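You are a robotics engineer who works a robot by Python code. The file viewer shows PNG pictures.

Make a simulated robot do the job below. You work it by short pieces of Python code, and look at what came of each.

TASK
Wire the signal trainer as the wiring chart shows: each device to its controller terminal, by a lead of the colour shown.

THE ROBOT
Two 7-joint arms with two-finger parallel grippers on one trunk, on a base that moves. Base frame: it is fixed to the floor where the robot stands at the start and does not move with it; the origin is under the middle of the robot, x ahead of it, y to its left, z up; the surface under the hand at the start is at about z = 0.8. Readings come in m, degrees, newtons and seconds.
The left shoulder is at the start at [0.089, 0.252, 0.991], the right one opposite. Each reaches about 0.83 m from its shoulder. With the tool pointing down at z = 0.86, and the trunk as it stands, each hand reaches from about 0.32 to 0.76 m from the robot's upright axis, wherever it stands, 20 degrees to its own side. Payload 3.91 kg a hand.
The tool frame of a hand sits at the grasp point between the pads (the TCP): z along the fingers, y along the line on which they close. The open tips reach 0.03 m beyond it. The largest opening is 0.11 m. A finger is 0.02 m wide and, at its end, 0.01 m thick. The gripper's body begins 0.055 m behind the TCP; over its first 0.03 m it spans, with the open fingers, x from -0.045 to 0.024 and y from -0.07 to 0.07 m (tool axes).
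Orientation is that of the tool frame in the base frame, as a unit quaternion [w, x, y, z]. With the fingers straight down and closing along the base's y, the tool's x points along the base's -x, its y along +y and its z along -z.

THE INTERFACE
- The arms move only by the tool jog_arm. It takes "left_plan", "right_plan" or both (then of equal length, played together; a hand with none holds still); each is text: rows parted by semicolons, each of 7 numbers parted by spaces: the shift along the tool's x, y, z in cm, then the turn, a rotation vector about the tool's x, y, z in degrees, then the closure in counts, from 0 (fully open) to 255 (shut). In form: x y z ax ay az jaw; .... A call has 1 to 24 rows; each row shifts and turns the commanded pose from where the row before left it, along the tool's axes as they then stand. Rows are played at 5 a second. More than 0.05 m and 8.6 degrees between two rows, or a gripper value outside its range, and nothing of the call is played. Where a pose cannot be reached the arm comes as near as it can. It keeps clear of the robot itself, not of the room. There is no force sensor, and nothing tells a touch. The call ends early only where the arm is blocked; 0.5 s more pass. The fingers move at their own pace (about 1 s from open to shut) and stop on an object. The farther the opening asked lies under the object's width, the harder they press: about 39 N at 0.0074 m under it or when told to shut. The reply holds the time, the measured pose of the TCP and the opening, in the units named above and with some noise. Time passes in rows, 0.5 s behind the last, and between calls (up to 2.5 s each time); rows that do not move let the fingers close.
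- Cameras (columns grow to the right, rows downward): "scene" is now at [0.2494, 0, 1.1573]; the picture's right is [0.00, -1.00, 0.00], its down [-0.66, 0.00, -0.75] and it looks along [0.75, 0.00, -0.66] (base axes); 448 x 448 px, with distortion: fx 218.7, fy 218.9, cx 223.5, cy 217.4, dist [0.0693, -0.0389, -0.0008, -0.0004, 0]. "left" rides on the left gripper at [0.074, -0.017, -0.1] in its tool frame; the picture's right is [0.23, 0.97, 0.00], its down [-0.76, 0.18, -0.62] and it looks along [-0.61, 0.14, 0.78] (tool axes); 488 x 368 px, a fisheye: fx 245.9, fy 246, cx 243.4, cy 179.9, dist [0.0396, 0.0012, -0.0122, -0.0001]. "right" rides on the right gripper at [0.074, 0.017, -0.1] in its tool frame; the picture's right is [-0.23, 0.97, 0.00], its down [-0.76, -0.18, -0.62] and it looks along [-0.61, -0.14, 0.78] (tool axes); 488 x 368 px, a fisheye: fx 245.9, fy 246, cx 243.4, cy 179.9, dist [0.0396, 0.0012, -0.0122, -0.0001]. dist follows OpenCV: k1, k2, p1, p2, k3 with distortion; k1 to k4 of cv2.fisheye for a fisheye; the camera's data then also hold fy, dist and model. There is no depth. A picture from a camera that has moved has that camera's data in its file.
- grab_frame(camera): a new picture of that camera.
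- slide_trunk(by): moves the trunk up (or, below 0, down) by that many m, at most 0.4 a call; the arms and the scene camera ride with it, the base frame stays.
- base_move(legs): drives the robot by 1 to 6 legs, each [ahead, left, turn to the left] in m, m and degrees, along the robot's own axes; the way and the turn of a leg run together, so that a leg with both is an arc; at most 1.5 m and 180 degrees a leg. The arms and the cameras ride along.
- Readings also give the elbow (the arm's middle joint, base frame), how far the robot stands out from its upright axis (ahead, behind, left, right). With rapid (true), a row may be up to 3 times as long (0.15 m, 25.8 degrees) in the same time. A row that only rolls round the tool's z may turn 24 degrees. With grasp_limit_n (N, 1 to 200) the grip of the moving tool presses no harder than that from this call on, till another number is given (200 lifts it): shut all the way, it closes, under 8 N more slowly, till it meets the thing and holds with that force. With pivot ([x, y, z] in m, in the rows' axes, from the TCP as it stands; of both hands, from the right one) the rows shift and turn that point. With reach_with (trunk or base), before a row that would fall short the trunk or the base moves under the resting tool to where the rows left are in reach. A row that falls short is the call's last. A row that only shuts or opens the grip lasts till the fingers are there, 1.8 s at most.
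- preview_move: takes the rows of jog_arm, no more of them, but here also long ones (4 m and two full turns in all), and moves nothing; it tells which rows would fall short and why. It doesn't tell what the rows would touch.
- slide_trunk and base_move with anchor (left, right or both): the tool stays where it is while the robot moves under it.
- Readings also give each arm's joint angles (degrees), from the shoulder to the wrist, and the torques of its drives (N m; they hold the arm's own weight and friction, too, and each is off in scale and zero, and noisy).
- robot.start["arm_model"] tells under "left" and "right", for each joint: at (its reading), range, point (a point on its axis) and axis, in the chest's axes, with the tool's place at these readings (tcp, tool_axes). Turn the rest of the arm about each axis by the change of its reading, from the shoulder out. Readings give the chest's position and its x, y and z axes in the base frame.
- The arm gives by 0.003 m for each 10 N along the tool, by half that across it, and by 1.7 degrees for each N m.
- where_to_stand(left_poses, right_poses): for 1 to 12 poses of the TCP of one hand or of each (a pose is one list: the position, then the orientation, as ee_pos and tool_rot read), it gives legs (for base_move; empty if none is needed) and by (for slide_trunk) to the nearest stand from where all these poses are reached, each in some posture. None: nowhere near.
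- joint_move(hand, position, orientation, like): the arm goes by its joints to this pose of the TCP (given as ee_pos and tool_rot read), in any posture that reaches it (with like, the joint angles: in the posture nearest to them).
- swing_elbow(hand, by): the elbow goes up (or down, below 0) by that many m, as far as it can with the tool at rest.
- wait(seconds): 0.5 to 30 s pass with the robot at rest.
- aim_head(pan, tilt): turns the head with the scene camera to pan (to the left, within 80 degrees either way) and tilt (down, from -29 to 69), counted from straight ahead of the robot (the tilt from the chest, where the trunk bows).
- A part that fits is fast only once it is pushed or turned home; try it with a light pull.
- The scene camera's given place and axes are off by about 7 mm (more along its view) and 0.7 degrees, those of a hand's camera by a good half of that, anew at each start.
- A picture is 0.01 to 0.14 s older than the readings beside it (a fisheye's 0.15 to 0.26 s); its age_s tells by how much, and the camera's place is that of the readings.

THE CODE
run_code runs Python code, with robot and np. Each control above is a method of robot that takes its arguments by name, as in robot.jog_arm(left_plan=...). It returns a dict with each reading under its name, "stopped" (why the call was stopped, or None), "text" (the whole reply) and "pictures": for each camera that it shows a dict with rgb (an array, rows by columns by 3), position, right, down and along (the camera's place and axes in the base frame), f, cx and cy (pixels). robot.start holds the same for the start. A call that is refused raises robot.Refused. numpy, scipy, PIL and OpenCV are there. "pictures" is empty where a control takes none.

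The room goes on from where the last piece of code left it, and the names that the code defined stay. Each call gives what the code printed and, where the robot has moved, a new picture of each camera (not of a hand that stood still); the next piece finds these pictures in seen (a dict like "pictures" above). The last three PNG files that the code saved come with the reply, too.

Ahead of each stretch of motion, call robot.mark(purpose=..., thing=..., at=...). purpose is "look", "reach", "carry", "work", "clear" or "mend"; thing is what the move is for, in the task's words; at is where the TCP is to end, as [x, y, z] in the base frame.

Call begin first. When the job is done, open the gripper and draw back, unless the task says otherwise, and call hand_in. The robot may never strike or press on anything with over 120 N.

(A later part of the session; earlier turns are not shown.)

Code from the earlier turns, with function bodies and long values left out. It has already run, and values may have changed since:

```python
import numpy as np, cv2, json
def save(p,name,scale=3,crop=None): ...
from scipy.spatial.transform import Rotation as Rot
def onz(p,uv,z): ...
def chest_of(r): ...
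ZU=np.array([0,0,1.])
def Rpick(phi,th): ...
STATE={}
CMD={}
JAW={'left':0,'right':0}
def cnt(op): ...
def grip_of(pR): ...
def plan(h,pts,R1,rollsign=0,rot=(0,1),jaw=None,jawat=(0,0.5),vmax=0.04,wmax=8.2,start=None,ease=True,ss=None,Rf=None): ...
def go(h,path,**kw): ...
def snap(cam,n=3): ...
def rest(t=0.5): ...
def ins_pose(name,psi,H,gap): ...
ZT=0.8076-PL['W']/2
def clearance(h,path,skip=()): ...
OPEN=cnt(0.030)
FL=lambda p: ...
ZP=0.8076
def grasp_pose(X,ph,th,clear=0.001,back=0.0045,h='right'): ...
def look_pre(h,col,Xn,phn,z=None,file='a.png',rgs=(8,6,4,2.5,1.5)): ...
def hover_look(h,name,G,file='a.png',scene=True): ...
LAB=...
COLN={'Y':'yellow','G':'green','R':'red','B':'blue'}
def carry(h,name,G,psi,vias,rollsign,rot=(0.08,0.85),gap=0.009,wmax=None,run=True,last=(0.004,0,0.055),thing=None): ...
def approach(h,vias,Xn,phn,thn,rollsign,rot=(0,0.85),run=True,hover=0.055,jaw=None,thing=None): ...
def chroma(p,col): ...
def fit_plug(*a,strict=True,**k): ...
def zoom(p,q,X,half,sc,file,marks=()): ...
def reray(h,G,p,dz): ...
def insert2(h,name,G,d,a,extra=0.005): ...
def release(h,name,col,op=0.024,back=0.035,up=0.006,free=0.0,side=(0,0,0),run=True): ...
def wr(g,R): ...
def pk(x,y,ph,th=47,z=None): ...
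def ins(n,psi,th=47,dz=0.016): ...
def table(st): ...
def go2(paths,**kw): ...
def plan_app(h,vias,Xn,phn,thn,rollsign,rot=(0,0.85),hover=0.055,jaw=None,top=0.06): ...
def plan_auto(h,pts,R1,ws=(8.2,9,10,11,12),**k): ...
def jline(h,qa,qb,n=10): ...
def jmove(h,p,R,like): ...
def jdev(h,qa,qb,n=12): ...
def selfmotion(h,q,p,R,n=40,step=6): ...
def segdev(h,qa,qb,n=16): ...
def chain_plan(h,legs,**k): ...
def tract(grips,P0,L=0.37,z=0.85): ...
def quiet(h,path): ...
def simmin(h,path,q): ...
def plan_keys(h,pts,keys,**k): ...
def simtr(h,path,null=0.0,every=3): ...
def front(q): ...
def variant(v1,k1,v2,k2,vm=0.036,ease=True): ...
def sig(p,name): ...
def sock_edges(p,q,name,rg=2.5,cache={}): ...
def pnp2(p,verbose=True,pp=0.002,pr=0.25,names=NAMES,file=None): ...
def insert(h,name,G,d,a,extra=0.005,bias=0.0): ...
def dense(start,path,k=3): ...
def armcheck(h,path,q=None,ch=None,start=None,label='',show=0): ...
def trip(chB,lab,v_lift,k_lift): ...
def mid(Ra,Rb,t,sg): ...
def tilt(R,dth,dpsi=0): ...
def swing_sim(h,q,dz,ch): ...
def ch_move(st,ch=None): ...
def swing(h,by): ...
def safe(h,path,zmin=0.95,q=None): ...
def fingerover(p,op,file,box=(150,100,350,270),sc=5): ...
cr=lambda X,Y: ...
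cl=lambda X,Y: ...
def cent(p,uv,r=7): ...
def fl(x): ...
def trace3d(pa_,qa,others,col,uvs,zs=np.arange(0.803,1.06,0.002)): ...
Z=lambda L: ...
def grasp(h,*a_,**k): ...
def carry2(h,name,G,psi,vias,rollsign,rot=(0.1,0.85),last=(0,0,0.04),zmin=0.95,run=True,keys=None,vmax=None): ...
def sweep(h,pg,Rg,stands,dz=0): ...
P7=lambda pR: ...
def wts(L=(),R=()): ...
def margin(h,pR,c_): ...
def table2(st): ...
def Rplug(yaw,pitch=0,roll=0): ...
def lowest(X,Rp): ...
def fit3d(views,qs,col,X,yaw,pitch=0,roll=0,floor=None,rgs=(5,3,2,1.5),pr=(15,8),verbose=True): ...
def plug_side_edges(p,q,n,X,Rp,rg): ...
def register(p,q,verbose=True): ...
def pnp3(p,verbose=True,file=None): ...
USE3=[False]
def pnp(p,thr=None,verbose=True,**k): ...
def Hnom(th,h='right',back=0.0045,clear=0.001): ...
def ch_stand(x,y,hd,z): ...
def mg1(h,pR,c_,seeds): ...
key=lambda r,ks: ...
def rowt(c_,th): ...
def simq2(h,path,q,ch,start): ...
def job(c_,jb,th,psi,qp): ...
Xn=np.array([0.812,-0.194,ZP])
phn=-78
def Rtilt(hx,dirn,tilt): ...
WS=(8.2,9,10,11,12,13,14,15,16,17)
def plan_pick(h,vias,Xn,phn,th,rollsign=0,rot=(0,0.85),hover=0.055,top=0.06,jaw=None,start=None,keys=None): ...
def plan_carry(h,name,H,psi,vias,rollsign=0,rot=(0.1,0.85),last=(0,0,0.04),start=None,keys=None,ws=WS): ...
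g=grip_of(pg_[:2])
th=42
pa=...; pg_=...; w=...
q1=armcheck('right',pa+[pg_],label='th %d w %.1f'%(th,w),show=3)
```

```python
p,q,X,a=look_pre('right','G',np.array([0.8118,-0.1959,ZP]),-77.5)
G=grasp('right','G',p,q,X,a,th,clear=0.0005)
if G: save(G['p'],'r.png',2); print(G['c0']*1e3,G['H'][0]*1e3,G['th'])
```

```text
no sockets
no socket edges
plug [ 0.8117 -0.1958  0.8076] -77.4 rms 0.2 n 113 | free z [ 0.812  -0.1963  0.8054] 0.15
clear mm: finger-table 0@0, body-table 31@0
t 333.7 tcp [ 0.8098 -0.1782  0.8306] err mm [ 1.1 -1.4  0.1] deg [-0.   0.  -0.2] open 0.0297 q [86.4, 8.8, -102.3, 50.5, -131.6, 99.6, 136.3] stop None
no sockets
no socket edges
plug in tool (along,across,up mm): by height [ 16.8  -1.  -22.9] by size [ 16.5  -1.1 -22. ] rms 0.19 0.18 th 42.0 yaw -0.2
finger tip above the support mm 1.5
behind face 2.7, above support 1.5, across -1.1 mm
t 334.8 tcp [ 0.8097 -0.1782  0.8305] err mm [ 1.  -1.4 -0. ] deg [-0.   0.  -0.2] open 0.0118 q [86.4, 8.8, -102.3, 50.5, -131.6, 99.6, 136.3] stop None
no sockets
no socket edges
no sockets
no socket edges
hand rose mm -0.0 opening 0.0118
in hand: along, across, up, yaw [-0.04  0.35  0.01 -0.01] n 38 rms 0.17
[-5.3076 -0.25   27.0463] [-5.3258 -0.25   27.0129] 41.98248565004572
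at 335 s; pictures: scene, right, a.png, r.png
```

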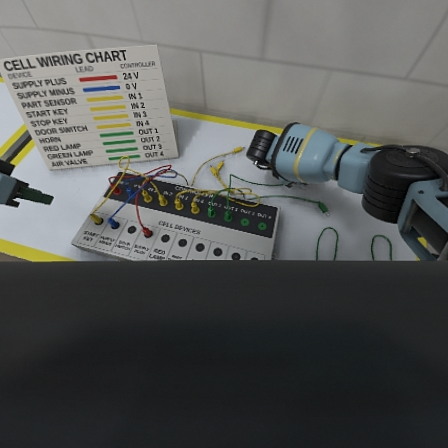

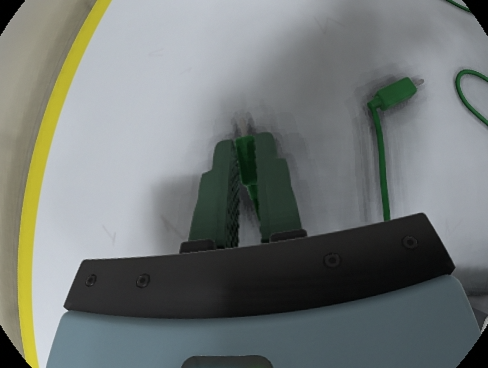

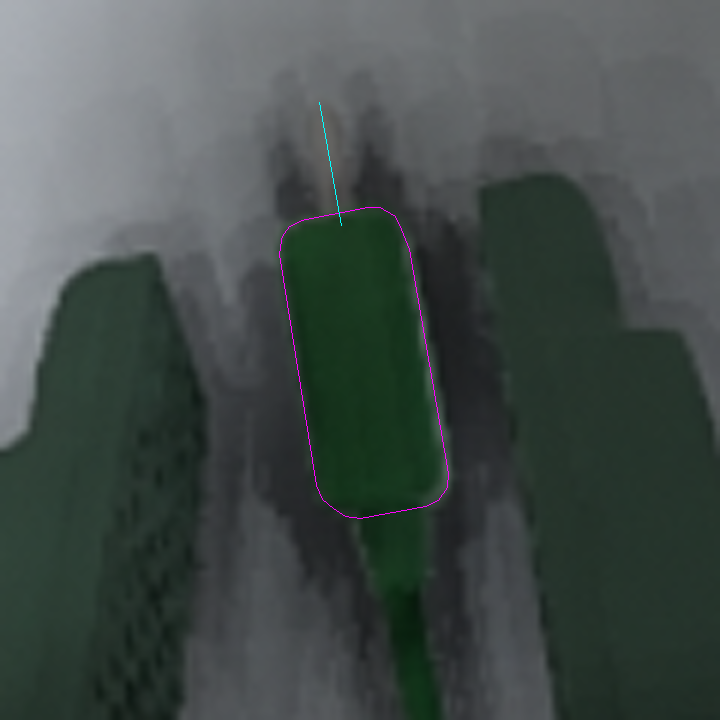

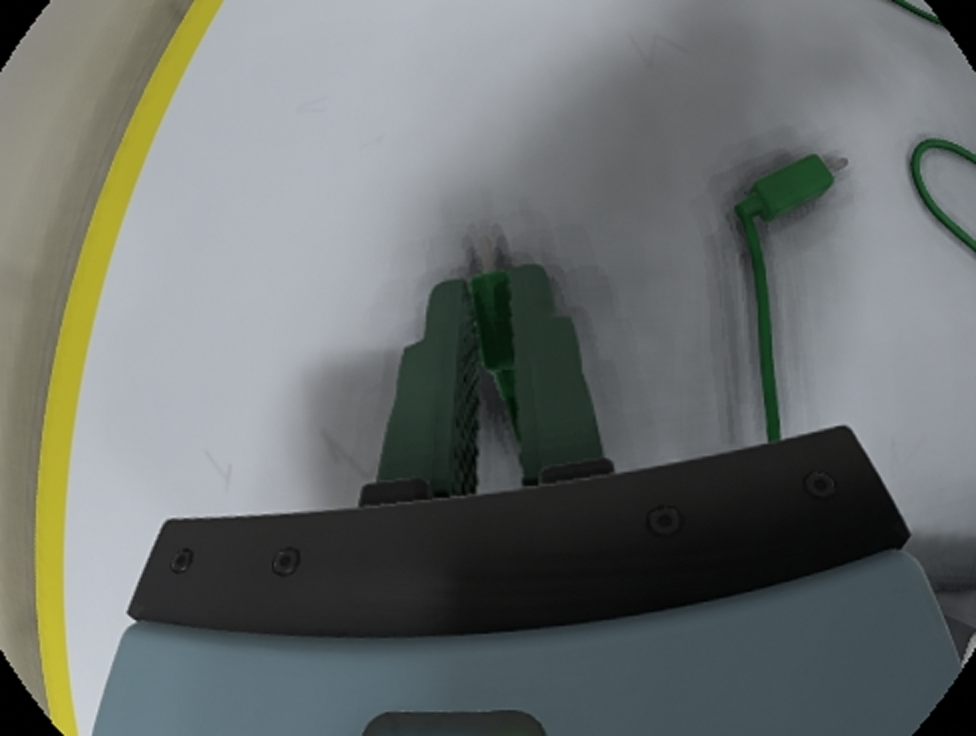

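```python
def do_carry(h,name,G,pc,tail,w,zmin=0.95,run=True):
    clearance(h,pc+[(tail[0][0]+ZU*0.005,tail[0][1],cnt(0.022))]); ok=safe(h,pc+tail,zmin); print('rows',len(pc),'w',w)
    if not(ok and run): return None,None,None
    robot.mark(purpose='carry',thing='%s plug to %s'%(COLN[G['col']],LAB[name]),at=FL(pc[-1][0]))
    go(h,pc,**({'rapid':True} if w>8.3 else {})); rest(); d,a,p=hover_look(h,name,G); save(p,'l.png',2); return d,a,p
g=grip_of(CMD['right'])
pc,tail,w=plan_carry('right','D4',G['H'],44,[g+[0,0.01,0.07],(0.76,-0.05,1.00),(0.67,0.10,1.02),(0.56,0.165,0.975)],rot=(0.05,0.92),keys=[(0.35,Rtilt(25,0,32),0),(0.65,Rtilt(130,35,32),0)])
armcheck('right',pc+tail,show=3)
d,a,p=do_carry('right','D4',G,pc,tail,w)
```

```text
2 [ 0.81 -0.19  0.89] [  97.   24. -101.   81. -127.   97.  113.] [ 0.6  -0.33  1.15]
    5 [ 0.79 -0.13  0.96] [ 106.   31. -100.  100. -123.   88.   83.] [ 0.6  -0.37  1.2 ]
    8 [ 0.76 -0.05  1.  ] [ 112.   29. -100.  109. -121.   79.   54.] [ 0.6  -0.36  1.23]
    11 [0.72 0.02 1.01] [ 116.   21. -102.  109. -116.   73.   21.] [ 0.61 -0.32  1.26]
    14 [0.68 0.09 1.02] [ 120.   13. -104.  108. -114.   66.  -11.] [ 0.61 -0.27  1.28]
    17 [0.62 0.14 1.01] [ 124.    4. -109.  113. -120.   63.  -34.] [ 0.6  -0.22  1.3 ]
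    20 [0.56 0.17 0.97] [ 127.   -9. -117.  116. -131.   60.  -52.] [ 0.58 -0.15  1.31]
    23 [0.54 0.18 0.88] [ 120.  -19. -129.  111. -145.   59.  -56.] [ 0.57 -0.1   1.26]
 right rows 26 err 0.0 max q2 31.0 min elbow z 1.1 margins [43  3 15 28 16 15 37] end [ 121  -18 -128  116 -145   63  -54]
clear mm: finger-box 3@24, finger-table 19@0, finger-plug 25@24, cam-box 43@24
check: elbow z 1.097 margin 3.2 end [ 121  -18 -128  116 -145   63  -54] every row is in reach
rows 24 w 14
t 340.7 tcp [0.5229 0.1665 0.9062] err mm [-0.7  1.3  1.4] deg [-0.2  0.1 -0. ] open 0.0119 q [110.1, -12.1, -122.8, 110.6, -146.9, 66.1, -68.0] stop None
in hand: along, across, up, yaw [-0.32  0.24  0.01 -0.02] n 32 rms 0.44
slip since grasp mm -0.29
pnp2 right {'D1': 39, 'D2': 48, 'D3': 38, 'D4': 48, 'D5': 48, 'D6': 48, 'C3': 23, 'C4': 36, 'C5': 37, 'C6': 36, 'C7': 22} shift [-0.1  0.7 -0.4] turn [ 0.11 -0.08 -0.05] bias [0.11 0.   0.   0.06 0.09] med px 0.1
D4 tip offset mm: ahead -0.3 left 1.8 up 10.1  lean deg: ahead -0.1 left -0.1
at 341 s; pictures: scene, right, a.png, l.png
```

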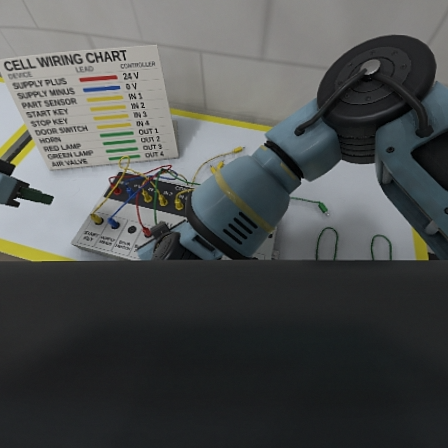

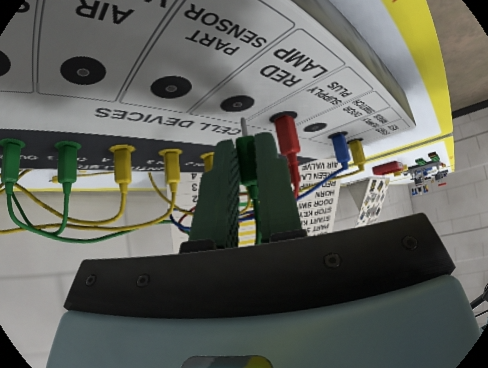

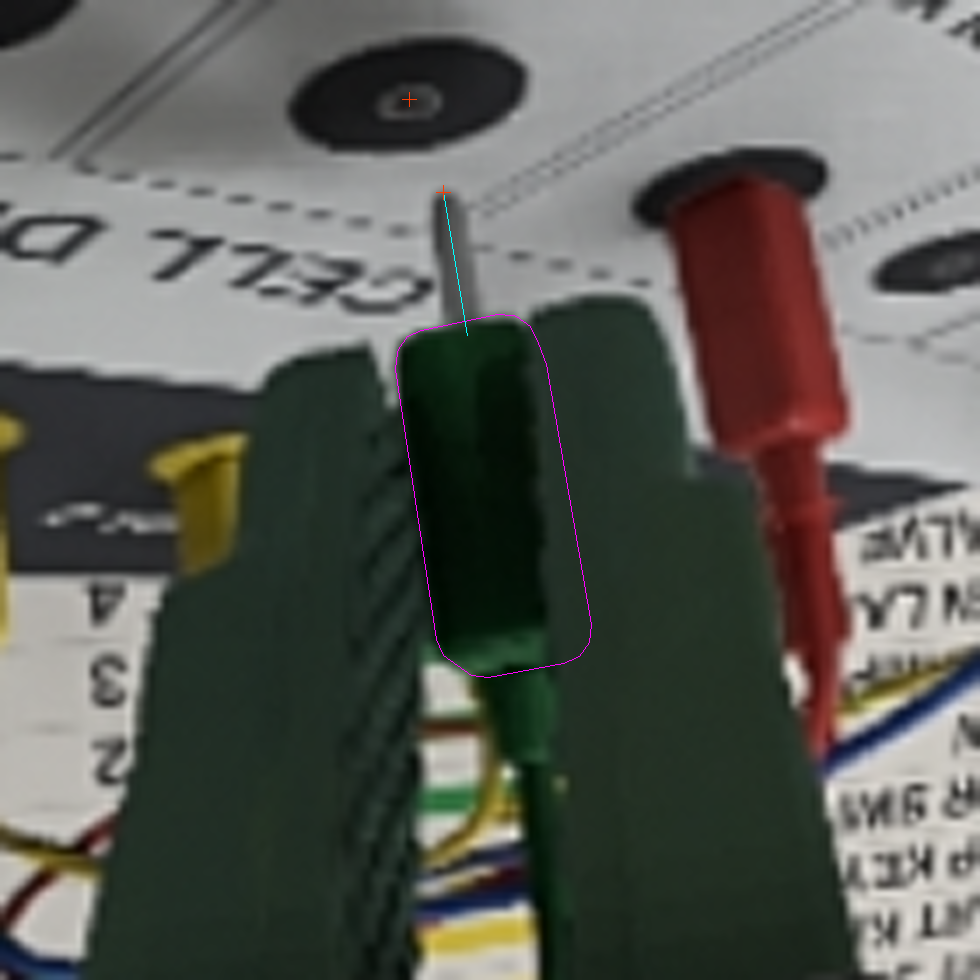

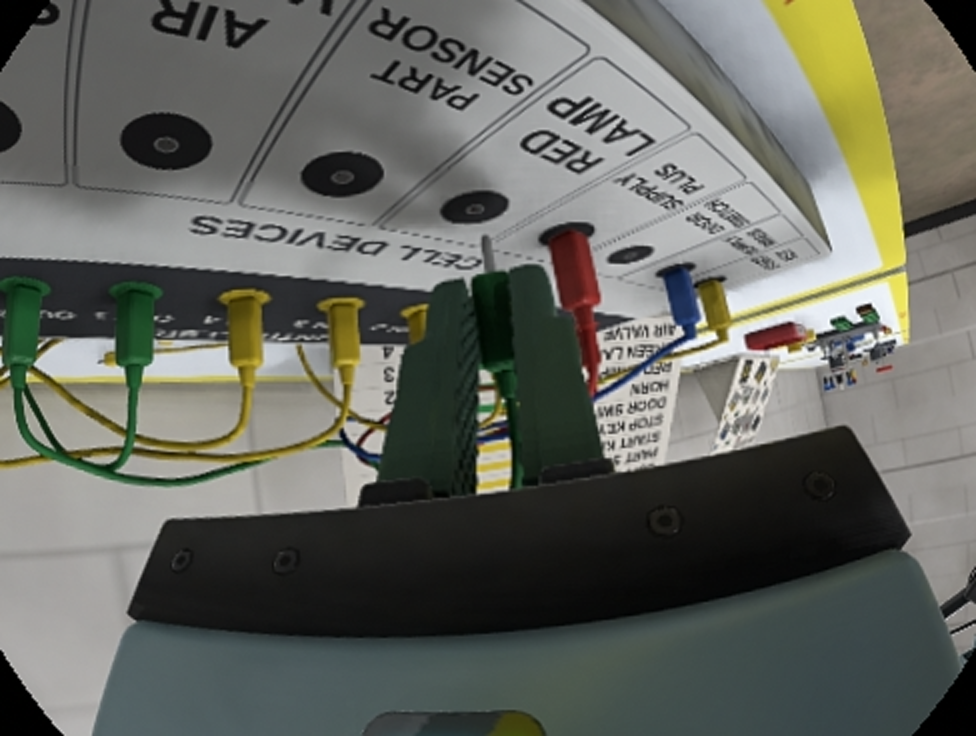

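```python
USE3[0]=False
ok,d,a,T0,p=insert('right','D4',G,d,a); print(ok); save(p,'l.png',2)
```

```text
t 342.1 tcp [0.5252 0.1653 0.8973] err mm [0.5 1.1 0.2] deg [0.  0.2 0.1] open 0.0119 q [109.0, -11.8, -123.9, 110.0, -148.7, 65.5, -67.3] stop None
pnp2 right {'D1': 38, 'D2': 48, 'D3': 37, 'D4': 46, 'D5': 48, 'D6': 48, 'C3': 19, 'C4': 37, 'C5': 36, 'C6': 35, 'C7': 21} shift [0.5 0.8 0.2] turn [ 0.12 -0.07 -0.06] bias [ 0.1  -0.   -0.    0.06  0.02] med px 0.1
D4 tip offset mm: ahead 0.8 left -0.7 up 1.6  lean deg: ahead 0.2 left 0.3
t 343.3 tcp [0.5245 0.1642 0.8894] err mm [0.6 0.  0.3] deg [0.3 0.3 0.3] open 0.0118 q [108.1, -11.9, -124.6, 109.6, -149.8, 65.3, -66.9] stop None
pnp2 right {'D2': 48, 'D3': 37, 'D4': 46, 'D5': 48, 'D6': 48, 'C3': 23, 'C4': 37, 'C5': 36, 'C6': 36, 'C7': 20} shift [ 0.   0.9 -0.4] turn [ 0.06 -0.09  0.  ] bias [0.11 0.   0.   0.1  0.05] med px 0.12
D4 tip offset mm: ahead -0.5 left -0.0 up -5.5  lean deg: ahead 0.2 left 0.4
force [-2.6 -0.1  3. ]
t 344.8 tcp [0.524  0.164  0.8815] err mm [ 0.1 -0.2  5.8] deg [ 0.7 -0.3  0.2] open 0.0118 q [105.3, -11.3, -124.8, 108.7, -152.3, 66.4, -67.7] stop None
force [-1.1  0.4 13.3]
pnp2 right {'D2': 48, 'D3': 37, 'D5': 48, 'D6': 48, 'C4': 37, 'C5': 36, 'C6': 35, 'C7': 20} shift [-0.1  0.3 -0.1] turn [ 0.05 -0.2  -0.  ] bias [ 0.11 -0.   -0.    0.11  0.1 ] med px 0.12
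D4 tip offset mm: ahead -0.4 left 0.1 up -13.8  lean deg: ahead 1.0 left 0.3
True
at 345 s; pictures: scene, right, a.png, l.png
```

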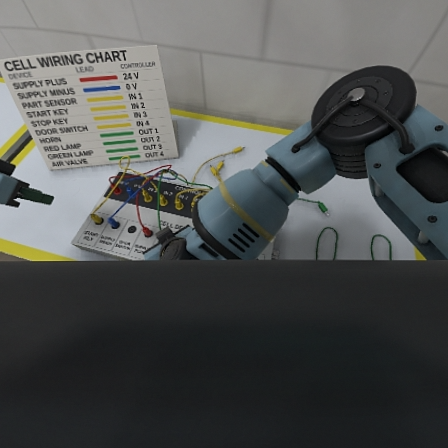

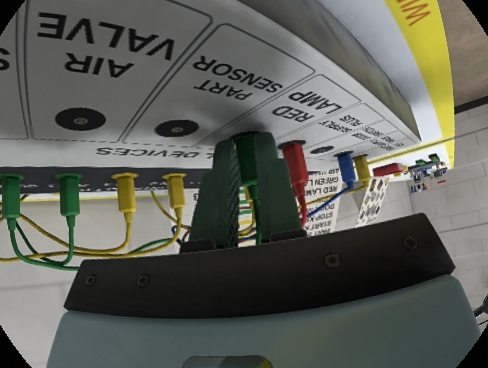

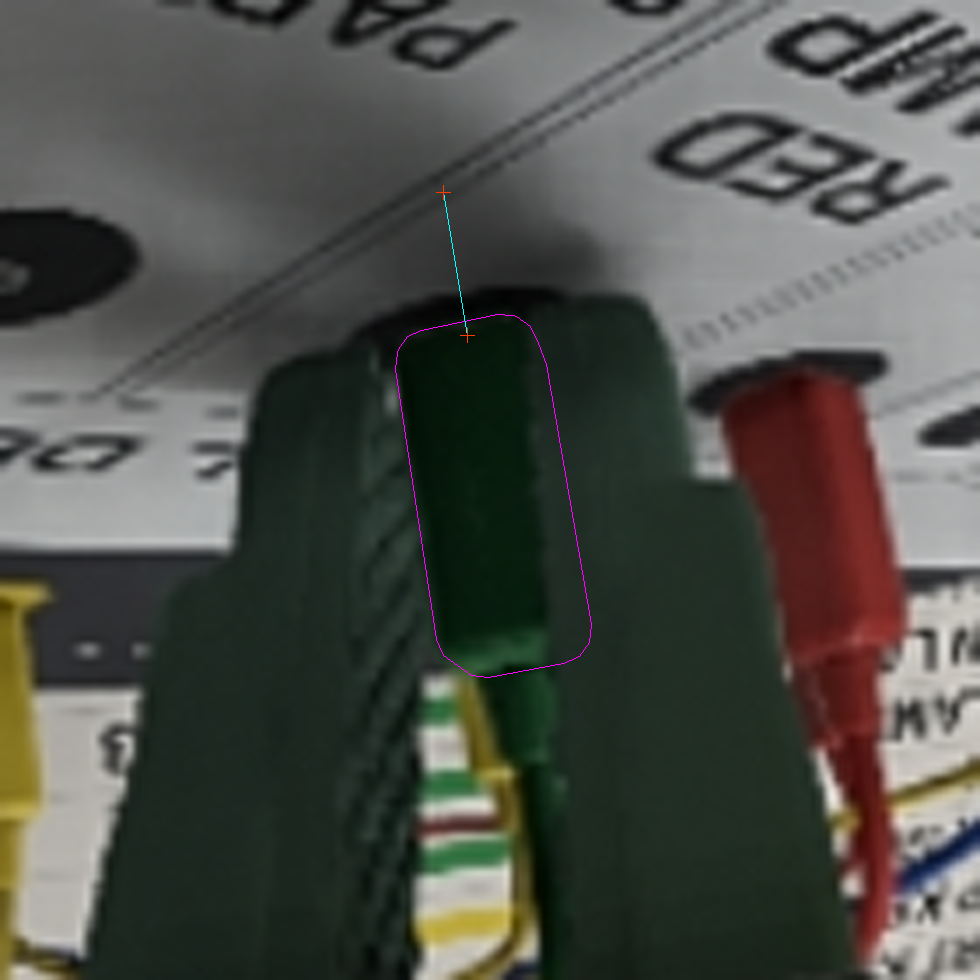

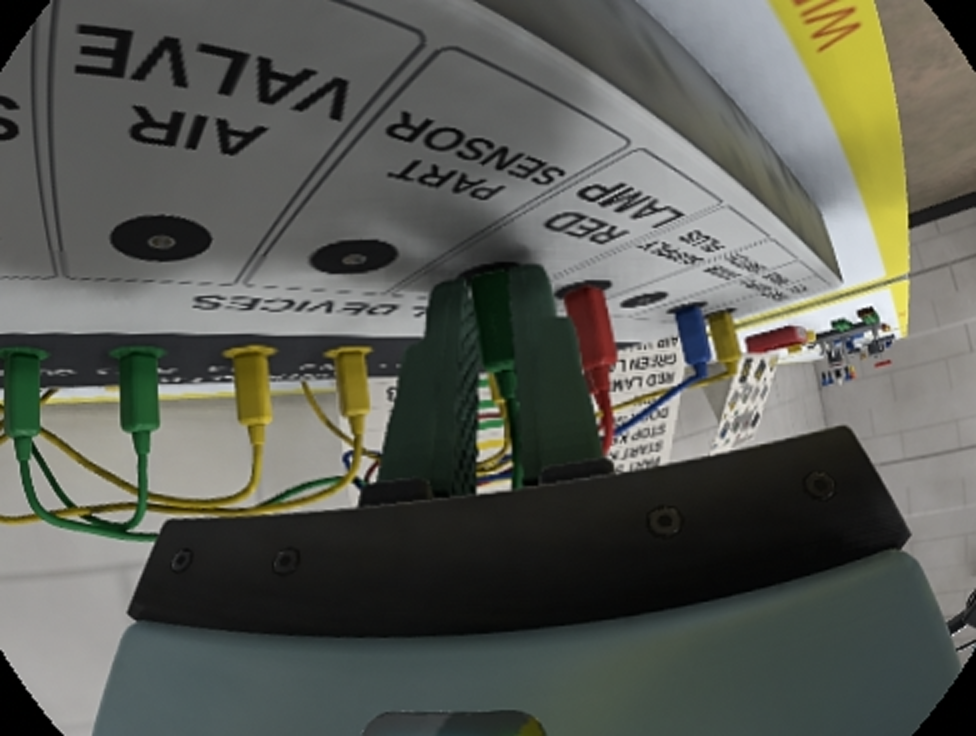

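```python
rows=release('right','D4','G',op=0.024,run=False); armcheck('right',rows); clearance('right',rows[1:],skip=('D4',))
if safe('right',rows): release('right','D4','G',op=0.024)
```

```text
preview 4 rows: every row is in reach
 right rows 4 err 0.0 max q2 -10.0 min elbow z 1.19 margins [ 61  11  22  28  13  44 104] end [ 109  -10 -122  116 -149   71  -67]
clear mm: finger-box 2@0, finger-plug 25@0, cam-box 42@0
check: elbow z 1.187 margin 11.5 end [ 109  -10 -122  116 -149   71  -67] every row is in reach
preview 4 rows: every row is in reach
t 346.7 tcp [0.5094 0.1474 0.9099] err mm [ 2.3 -0.4 -2.6] deg [0.1 0.1 0.2] open 0.0245 q [109.1, -9.5, -121.9, 116.1, -149.1, 70.1, -67.2] stop None
at 347 s; pictures: scene, right
```

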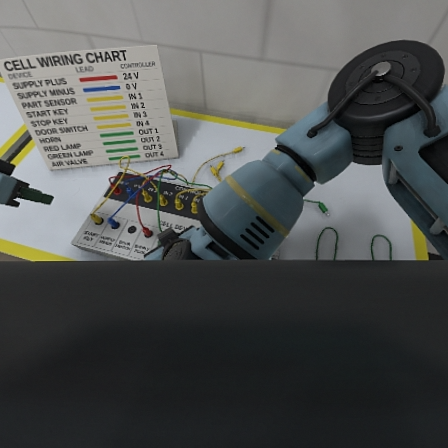

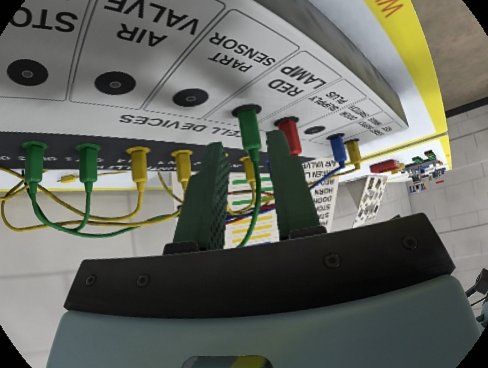

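```python
def simchain(st,th=39,psi=(-4,-6),thG3=58,verbose=False):
    c_,T,Rz=ch_move(st); q=np.array(STATE['right_joint angles']); cur=(T(CMD['right'][0]),Rz@CMD['right'][1]); out=[]
    def run(nm,path):
        nonlocal q,cur
        q,m,j,lo=simq2('right',path,q,c_,cur); cur=path[-1][:2]; out.append('%s %.0f(j%d)'%(nm,m,j))
        if verbose: print(nm,len(path),q.round(),round(lo,2))
    g=grip_of(cur)
    pa,pg_,w=plan_pick('right',[(0.51,-0.06,0.945)],np.array([0.443,-0.19,ZP]),165,th,start=cur,top=0.03,rot=(0.05,0.9)); run('G1a',pa+[pg_]); g=grip_of(cur)
    pc,tail,w=plan_carry('right','C8',Hnom(th),psi[0],[g+[0.01,0,0.045],(0.56,-0.13,0.925)],start=cur,last=(0,-0.005,0.03),rot=(0.15,0.92)); run('C8',pc+tail); g=grip_of(cur)
    pa,pg_,w=plan_pick('right',[g+[0,-0.03,0.035],(0.55,-0.22,0.94)],np.array([0.44,-0.36,ZP]),190,th,start=cur,top=0.03,rot=(0.02,0.85)); run('G2a',pa+[pg_]); g=grip_of(cur)
    pc,tail,w=plan_carry('right','C9',Hnom(th),psi[1],[g+[0.015,0,0.045],(0.59,-0.2,0.925)],start=cur,last=(0,-0.005,0.03),rot=(0.15,0.92)); run('C9',pc+tail); g=grip_of(cur)
    pa,pg_,w=plan_pick('right',[g+[0.005,-0.04,0.03]],np.array([0.718,-0.244,ZP]),209,thG3,start=cur,top=0.03,rot=(0.02,0.95)); run('G3a',pa+[pg_])
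    print(st,' '.join(out),q.round())
for st in [(0.207,-0.025,8.2),(0.2,-0.08,8),(0.2,-0.12,8),(0.2,-0.12,15),(0.19,-0.12,0),(0.21,-0.15,8),(0.21,-0.15,15)]: simchain(st)
```

```text
(0.207, -0.025, 8.2) G1a 10(j4) C8 8(j3) G2a 0(j3) C9 1(j3) G3a 0(j7) [ 104.   22. -133.   60.  -61.   83. -172.]
(0.2, -0.08, 8) G1a 13(j4) C8 6(j2) G2a 0(j3) C9 1(j3) G3a 0(j7) [ 103.   12. -134.   52.  -56.   85. -172.]
(0.2, -0.12, 8) G1a 15(j4) C8 1(j2) G2a 5(j2) C9 7(j3) G3a 2(j7) [ 100.    8. -131.   46.  -57.   88. -170.]
(0.2, -0.12, 15) G1a 13(j4) C8 4(j2) G2a 0(j3) C9 1(j3) G3a 7(j7) [ 105.   19. -134.   60.  -56.   81. -165.]
(0.19, -0.12, 0) G1a 15(j2) C8 -7(j2) G2a 3(j2) C9 5(j2) G3a -56(j7) [  93.   -5. -119.   27.  -69.   96. -172.]
(0.21, -0.15, 8) G1a 15(j2) C8 -6(j2) G2a 3(j2) C9 6(j2) G3a 6(j7) [  98.    6. -125.   46.  -62.   90. -166.]
(0.21, -0.15, 15) G1a 13(j4) C8 1(j2) G2a 5(j2) C9 5(j3) G3a 10(j2) [ 103.   17. -131.   60.  -57.   82. -161.]
at 347 s; pictures: none, as the robot has not moved
```

```python
def simchain(st,dz,th=39,psi=(-4,-6),thG3=58,verbose=False):
    c_,T,Rz=ch_move(st); q=np.array(STATE['right_joint angles']); cur=(T(CMD['right'][0]),Rz@CMD['right'][1]); out=[]
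    def run(nm,path):
        nonlocal q,cur
        q,m,j,lo=simq2('right',path,q,c_,cur); cur=path[-1][:2]; out.append('%s %.0f(j%d)'%(nm,m,j))
        if verbose: print(nm,len(path),q.round(),round(lo,2))
    g=grip_of(cur)
    pa,pg_,w=plan_pick('right',[(0.51,-0.06,0.945)],np.array([0.443,-0.19,ZP]),165,th,start=cur,top=0.03,rot=(0.05,0.9)); run('G1a',pa)
    if dz: q=swing_sim('right',q,dz,c_)
    run('dn',[pg_]); g=grip_of(cur)
    pc,tail,w=plan_carry('right','C8',Hnom(th),psi[0],[g+[0.01,0,0.045],(0.56,-0.13,0.925)],start=cur,last=(0,-0.005,0.03),rot=(0.15,0.92)); run('C8',pc+tail); g=grip_of(cur)
    pa,pg_,w=plan_pick('right',[g+[0,-0.03,0.035],(0.55,-0.22,0.94)],np.array([0.44,-0.36,ZP]),190,th,start=cur,top=0.03,rot=(0.02,0.85)); run('G2a',pa+[pg_]); g=grip_of(cur)
    pc,tail,w=plan_carry('right','C9',Hnom(th),psi[1],[g+[0.015,0,0.045],(0.59,-0.2,0.925)],start=cur,last=(0,-0.005,0.03),rot=(0.15,0.92)); run('C9',pc+tail); g=grip_of(cur)
    pa,pg_,w=plan_pick('right',[g+[0.005,-0.04,0.03]],np.array([0.718,-0.244,ZP]),209,thG3,start=cur,top=0.03,rot=(0.02,0.95)); run('G3a',pa+[pg_])
    print(st,dz,' '.join(out),q.round())
simchain((0.2,-0.12,12),0,verbose=True)
for st in [(0.207,-0.025,8.2),(0.2,-0.08,8),(0.2,-0.12,12),(0.21,-0.15,15)]:
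    for dz in (-0.04,-0.08): simchain(st,dz)
```

```text
G1a 17 [ 103.   39. -125.  114.  -50.   56. -106.] 1.18
dn 1 [  96.   36. -126.  107.  -51.   54. -111.] 1.14
C8 17 [ 130.  -20. -133.  111. -112.   68.  -27.] 1.15
G2a 15 [ 107.   45. -144.  111.  -60.   67. -135.] 1.19
C9 17 [ 128.  -14. -134.  119. -116.   73.  -22.] 1.2
G3a 13 [ 103.   14. -133.   55.  -56.   84. -167.] 1.17
(0.2, -0.12, 12) 0 G1a 14(j4) dn 21(j3) C8 3(j2) G2a 2(j3) C9 3(j3) G3a 5(j7) [ 103.   14. -133.   55.  -56.   84. -167.]
(0.207, -0.025, 8.2) -0.04 G1a 10(j4) dn 26(j3) C8 12(j4) G2a 10(j3) C9 9(j4) G3a 2(j7) [ 101.   24. -125.   60.  -68.   86. -170.]
(0.207, -0.025, 8.2) -0.08 G1a 10(j4) dn 35(j4) C8 12(j4) G2a 12(j4) C9 9(j4) G3a 4(j7) [  94.   27. -108.   60.  -81.   94. -168.]
(0.2, -0.08, 8) -0.04 G1a 13(j4) dn 31(j3) C8 17(j2) G2a 16(j3) C9 16(j3) G3a 3(j7) [  99.   16. -122.   52.  -67.   90. -169.]
(0.2, -0.08, 8) -0.08 G1a 13(j4) dn 38(j4) C8 18(j6) G2a 18(j6) C9 13(j6) G3a 5(j7) [  93.   18. -108.   52.  -80.   96. -167.]
(0.2, -0.12, 12) -0.04 G1a 14(j4) dn 33(j3) C8 14(j2) G2a 17(j2) C9 18(j4) G3a 8(j7) [  98.   18. -120.   55.  -67.   89. -164.]
(0.2, -0.12, 12) -0.08 G1a 14(j4) dn 37(j4) C8 18(j6) G2a 17(j6) C9 12(j6) G3a 10(j7) [  92.   20. -106.   55.  -79.   95. -162.]
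(0.21, -0.15, 15) -0.04 G1a 13(j4) dn 35(j3) C8 12(j2) G2a 15(j2) C9 18(j4) G3a 14(j7) [  98.   20. -118.   60.  -68.   88. -158.]
(0.21, -0.15, 15) -0.08 G1a 13(j4) dn 35(j4) C8 17(j6) G2a 16(j4) C9 11(j6) G3a 12(j6) [  92.   22. -104.   60.  -79.   95. -156.]
at 347 s; pictures: none, as the robot has not moved
```

```python
th=39; Xn=np.array([0.443,-0.19,ZP]); phn=165
g=grip_of(CMD['right']); print(g)
pa,pg_,w=plan_pick('right',[g+[-0.003,-0.04,0.03],(0.505,-0.06,0.94)],Xn,phn,th,top=0.03,rot=(0.05,0.9),hover=0.05)
armcheck('right',pa+[pg_],show=3); clearance('right',pa+[pg_]); print(w)
if safe('right',pa+[pg_]):
    robot.mark(purpose='reach',thing='plug of a loose green lead',at=FL(pg_[0])); go('right',pa,**({'rapid':True} if w>8.3 else {}))
    print(STATE['right_elbow']); print(swing_sim('right',STATE['right_joint angles'],-0.07,chest_of(STATE)).round())
```

```text
[0.5205 0.1609 0.8917]
    2 [0.52 0.11 0.92] [ 113.    5. -117.  128. -141.   63.  -66.] [ 0.61 -0.22  1.23]
    5 [0.51 0.03 0.94] [ 117.   24. -117.  133. -121.   45.  -74.] [ 0.61 -0.33  1.25]
    8 [ 0.51 -0.04  0.94] [ 121.   38. -122.  131.  -83.   39. -100.] [ 0.58 -0.41  1.26]
    11 [ 0.48 -0.12  0.93] [ 117.   49. -123.  128.  -61.   52. -113.] [ 0.55 -0.47  1.24]
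    14 [ 0.44 -0.18  0.9 ] [ 113.   52. -130.  122.  -52.   63. -114.] [ 0.54 -0.48  1.21]
    17 [ 0.44 -0.19  0.81] [  99.   45. -132.  110.  -53.   59. -120.] [ 0.56 -0.45  1.16]
 right rows 18 err 0.0 max q2 53.0 min elbow z 1.16 margins [49 14 15 11 16 43 52] end [  99   45 -132  110  -53   59 -120]
clear mm: finger-table 1@17, body-table 27@17, finger-plug 29@0
8.2
check: elbow z 1.16 margin 10.6 end [  99   45 -132  110  -53   59 -120] every row is in reach
t 350.4 tcp [ 0.462  -0.1939  0.8771] err mm [ 0.6  0.8 -1.1] deg [-0.  0. -0.] open 0.0308 q [102.1, 51.1, -125.2, 116.4, -55.3, 65.5, -113.4] stop None
[0.5403, -0.478, 1.1736]
[  77.   56.  -94.  116.  -67.   80. -105.]
at 350 s; pictures: scene, right
```

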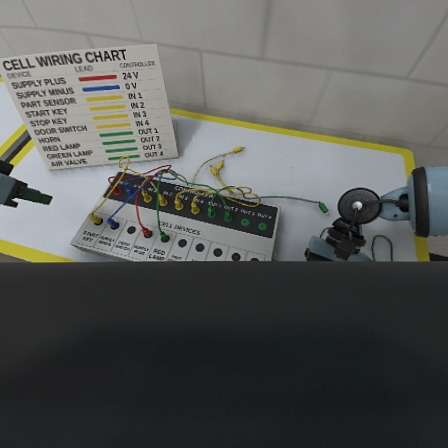

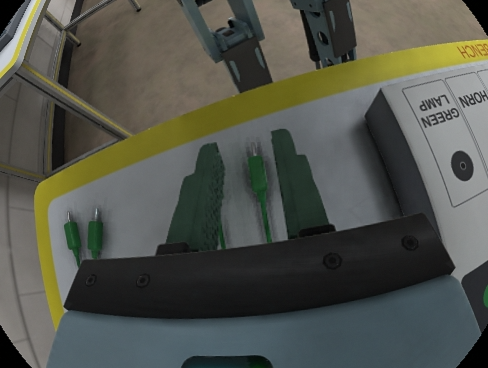

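```python
rest()
p,q,X,a=look_pre('right','G',Xn,phn); save(p,'r.png',2)
try:
    for nm,x,y,ph in (('G1b',0.433,-0.226,164),('G2a',0.44,-0.36,190),('G2b',0.43,-0.40,190)):
        uv={'G2a':(95,236),'G2b':(73,236)}.get(nm)
        if uv: x,y=onz(q,uv,ZP)[:2] if onz(q,uv,ZP).ndim==1 else onz(q,uv,ZP)[0][:2]
        r=fit_plug([p],'G',x,y,ph,z=ZP,qs=[q],strict=False); print(nm,r[0],r[1],r[2])
except Exception as e: print(e)
def rest_chain(dz,psi=(-4,-6)):
    c_=chest_of(STATE); q=np.array(STATE['right_joint angles']); cur=CMD['right']; out=[]
    def run(nm,path):
        nonlocal q,cur
        q,m,j,lo=simq2('right',path,q,c_,cur); cur=path[-1][:2]; out.append('%s %.0f(j%d)'%(nm,m,j))
    if dz: q=swing_sim('right',q,dz,c_)
    run('dn',[pg_]); g=grip_of(cur)
    pc,tail,w=plan_carry('right','C8',Hnom(th),psi[0],[g+[0.01,0,0.045],(0.56,-0.13,0.925)],start=cur,last=(0,-0.005,0.03),rot=(0.15,0.92)); run('C8',pc+tail); g=grip_of(cur)
    pa,pg2,w=plan_pick('right',[g+[0,-0.03,0.035],(0.55,-0.22,0.94)],np.array([0.44,-0.36,ZP]),190,th,start=cur,top=0.03,rot=(0.02,0.85)); run('G2a',pa+[pg2]); g=grip_of(cur)
    pc,tail,w=plan_carry('right','C9',Hnom(th),psi[1],[g+[0.015,0,0.045],(0.59,-0.2,0.925)],start=cur,last=(0,-0.005,0.03),rot=(0.15,0.92)); run('C9',pc+tail)
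    print(dz,' '.join(out))
for dz in (0,-0.03,-0.06): rest_chain(dz)
```

```text
pnp2 right {'D9': 48} shift [-0.7  1.1 -1.3] turn [0.   0.03 0.03] bias [0.13 0.   0.   0.   0.  ] med px 0.03
plug [ 0.4413 -0.1902  0.8076] 165.5 rms 0.23 n 112 | free z [ 0.4403 -0.1903  0.8047] 0.18
G1b [ 0.433  -0.226   0.8076] 164.0 0.0
G2a [ 0.428  -0.3633  0.8076] 155.42991613329878 0.16654546431368708
G2b [ 0.4163 -0.3972  0.8076] 178.8682771225938 0.19583415839521917
0 dn 21(j3) C8 11(j4) G2a 3(j3) C9 4(j3)
-0.03 dn 32(j3) C8 11(j4) G2a 12(j4) C9 9(j4)
-0.06 dn 34(j4) C8 11(j4) G2a 12(j6) C9 8(j6)
at 351 s; pictures: scene, a.png, r.png
```

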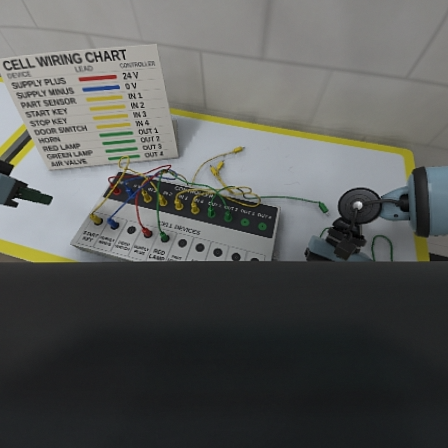

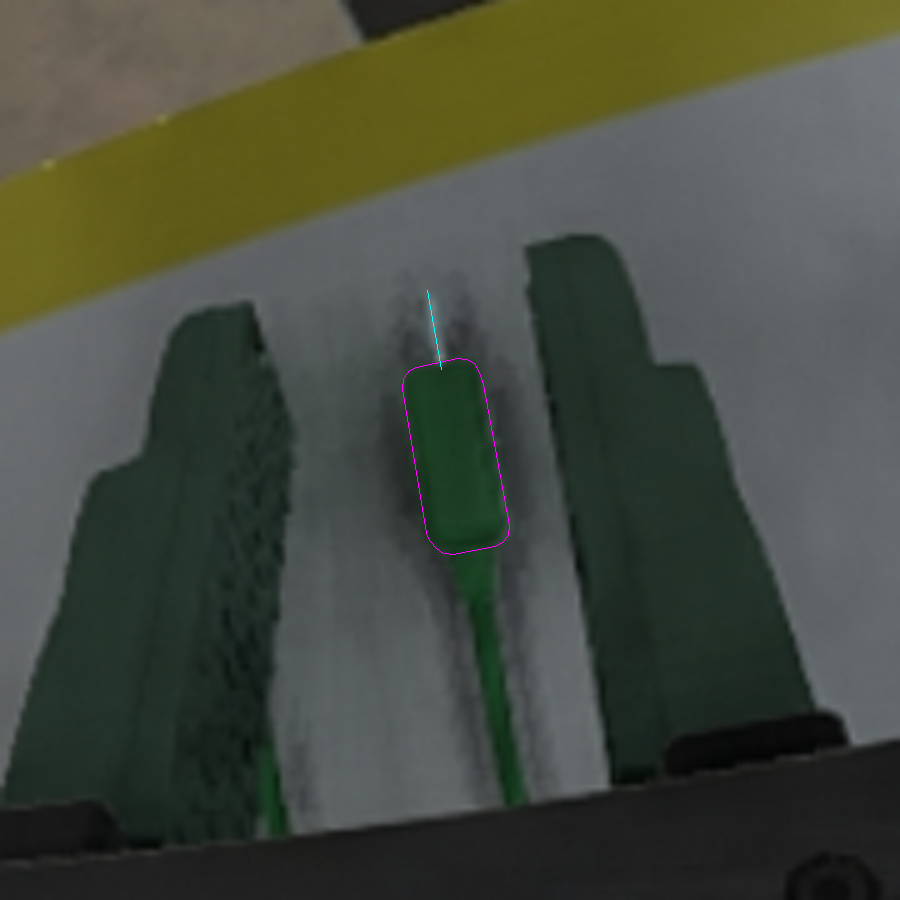

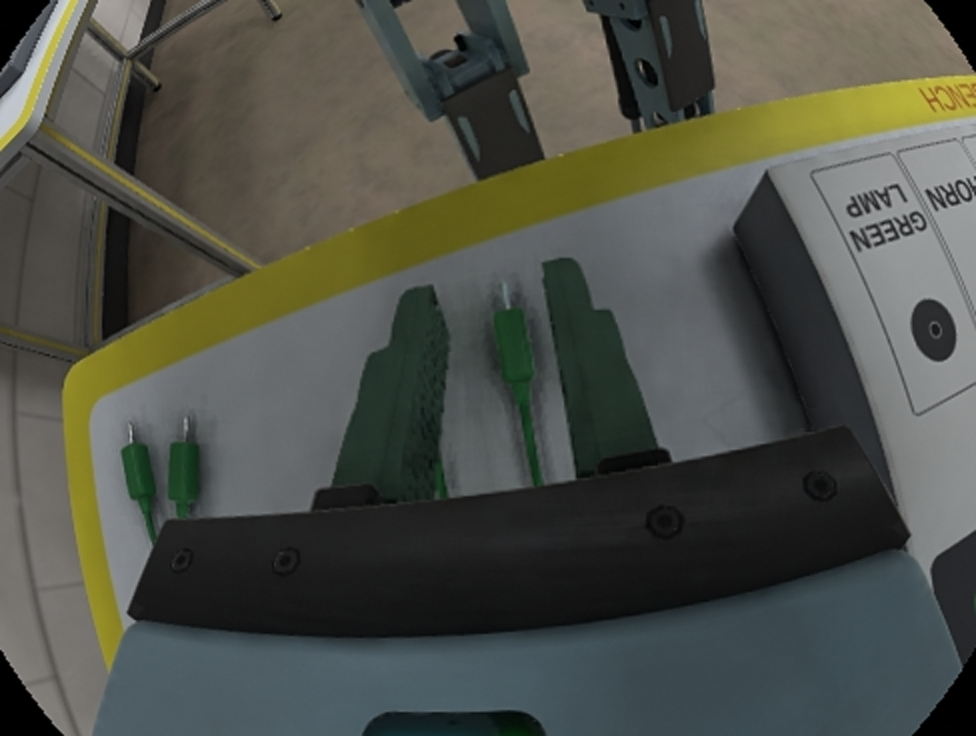

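```python
JAW['right']=cnt(0.026)
G=grasp('right','G',p,q,X,a,th,clear=0.0005)
if G: save(G['p'],'r.png',2); print(G['c0']*1e3,G['H'][0]*1e3,G['th'])
```

```text
clear mm: finger-table 0@0, body-table 26@0
t 352.1 tcp [ 0.4579 -0.195   0.8279] err mm [-0.9 -0.3 -0.5] deg [ 0.1  0.1 -0.1] open 0.0255 q [95.1, 47.9, -125.3, 110.3, -57.9, 62.6, -117.0] stop None
no sockets
no socket edges
plug in tool (along,across,up mm): by height [ 17.6  -0.4 -20.4] by size [ 17.   -0.6 -18.9] rms 0.24 0.19 th 39.0 yaw -0.3
finger tip above the support mm -0.7
behind face 2.6, above support -0.4, across -0.6 mm
t 353.2 tcp [ 0.4578 -0.1952  0.8282] err mm [-1.  -0.5 -0.2] deg [ 0.1  0.1 -0.1] open 0.0113 q [95.2, 47.9, -125.4, 110.4, -57.9, 62.5, -116.9] stop None
no sockets
no socket edges
no sockets
no socket edges
hand rose mm -0.0 opening 0.0113
in hand: along, across, up, yaw [-0.02  0.16  0.01 -0.02] n 36 rms 0.2
[-4.1607 -0.25   25.4207] [-4.1668 -0.25   25.3946] 38.98058816202933
at 354 s; pictures: scene, right, a.png, r.png
```

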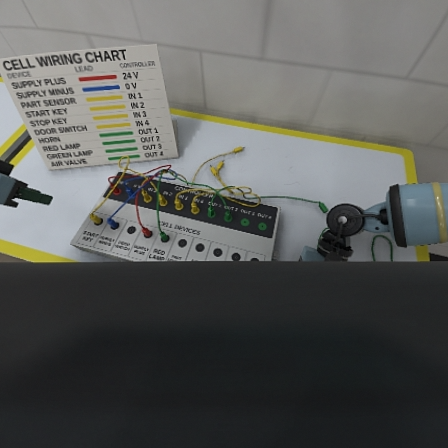

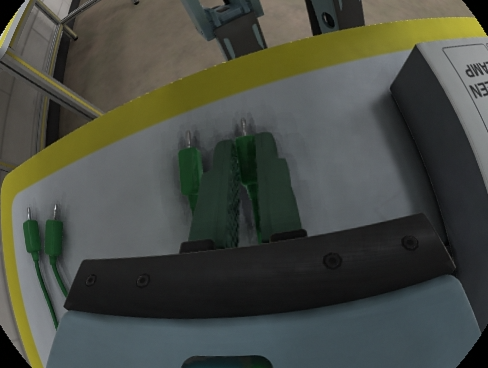

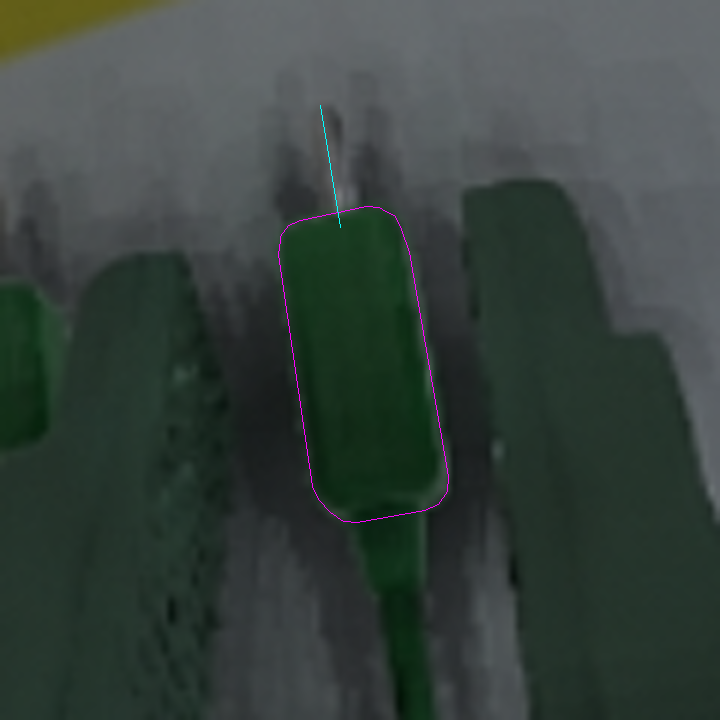

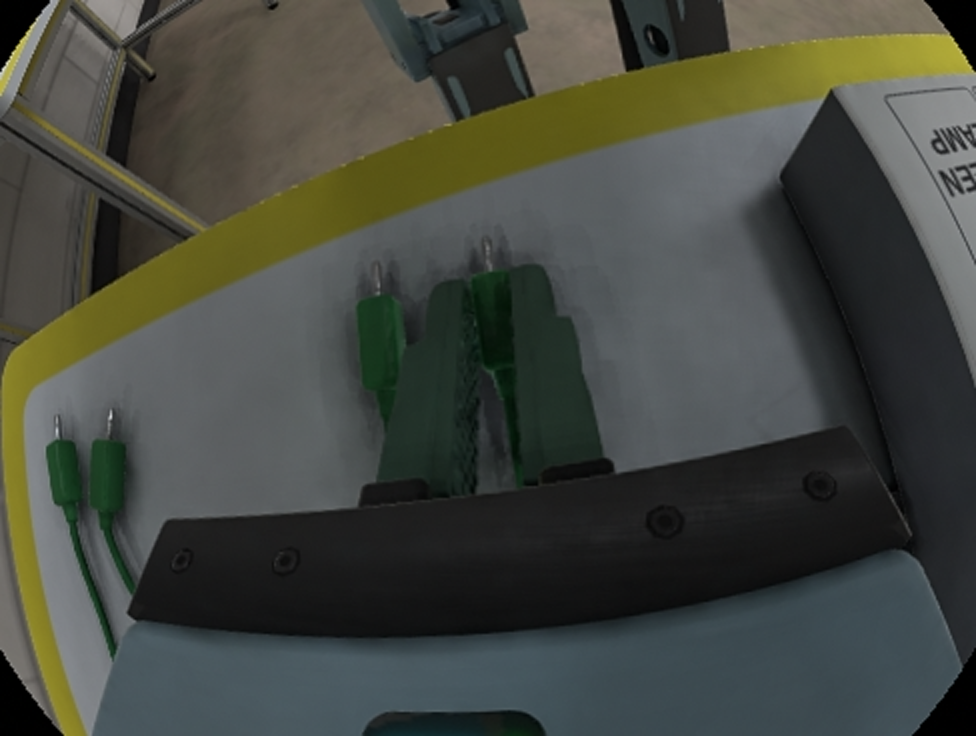

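```python
g=grip_of(CMD['right'])
pc,tail,w=plan_carry('right','C8',G['H'],-3,[g+[0.012,0,0.045],(0.56,-0.135,0.925)],last=(0,-0.005,0.03),rot=(0.15,0.92))
armcheck('right',pc+tail,show=3)
d,a,p=do_carry('right','C8',G,pc,tail,w)
```

```text
2 [ 0.47 -0.19  0.88] [ 107.   53. -124.  120.  -61.   65. -108.] [ 0.54 -0.48  1.19]
    5 [ 0.53 -0.16  0.92] [ 119.   50. -122.  128.  -77.   61.  -92.] [ 0.55 -0.47  1.24]
    8 [ 0.57 -0.12  0.92] [ 123.   39. -122.  133. -101.   61.  -70.] [ 0.58 -0.42  1.27]
    11 [ 0.61 -0.05  0.92] [ 121.   17. -122.  129. -122.   74.  -47.] [ 0.61 -0.29  1.27]
    14 [ 0.61 -0.02  0.88] [ 115.    4. -128.  123. -133.   85.  -37.] [ 0.61 -0.22  1.24]
 right rows 17 err 0.0 max q2 53.0 min elbow z 1.15 margins [47 26 17 11 27 27 56] end [ 115    3 -126  126 -132   88  -35]
clear mm: finger-box 3@15, finger-plug 12@15, finger-table 19@0
check: elbow z 1.149 margin 11.3 end [ 115    3 -126  126 -132   88  -35] every row is in reach
rows 15 w 8.2
t 357.1 tcp [ 0.5947 -0.0179  0.9056] err mm [-1.3 -0.4  0.2] deg [-0.  -0.3 -0. ] open 0.0113 q [114.0, 3.8, -127.9, 122.8, -133.9, 85.0, -37.1] stop None
in hand: along, across, up, yaw [-0.01 -0.01  0.01 -0.02] n 43 rms 0.35
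slip since grasp mm 0.02
pnp2 right {'D9': 24, 'C4': 35, 'C5': 37, 'C6': 36, 'C7': 36, 'C8': 48, 'C9': 48} shift [ 1.3 -0.2  0.7] turn [ 0.05 -0.1  -0.06] bias [ 0.2   0.   -0.    0.08  0.11] med px 0.09
C8 tip offset mm: ahead -0.9 left -1.1 up 9.9  lean deg: ahead 0.3 left -0.1
at 358 s; pictures: scene, right, a.png, l.png
```

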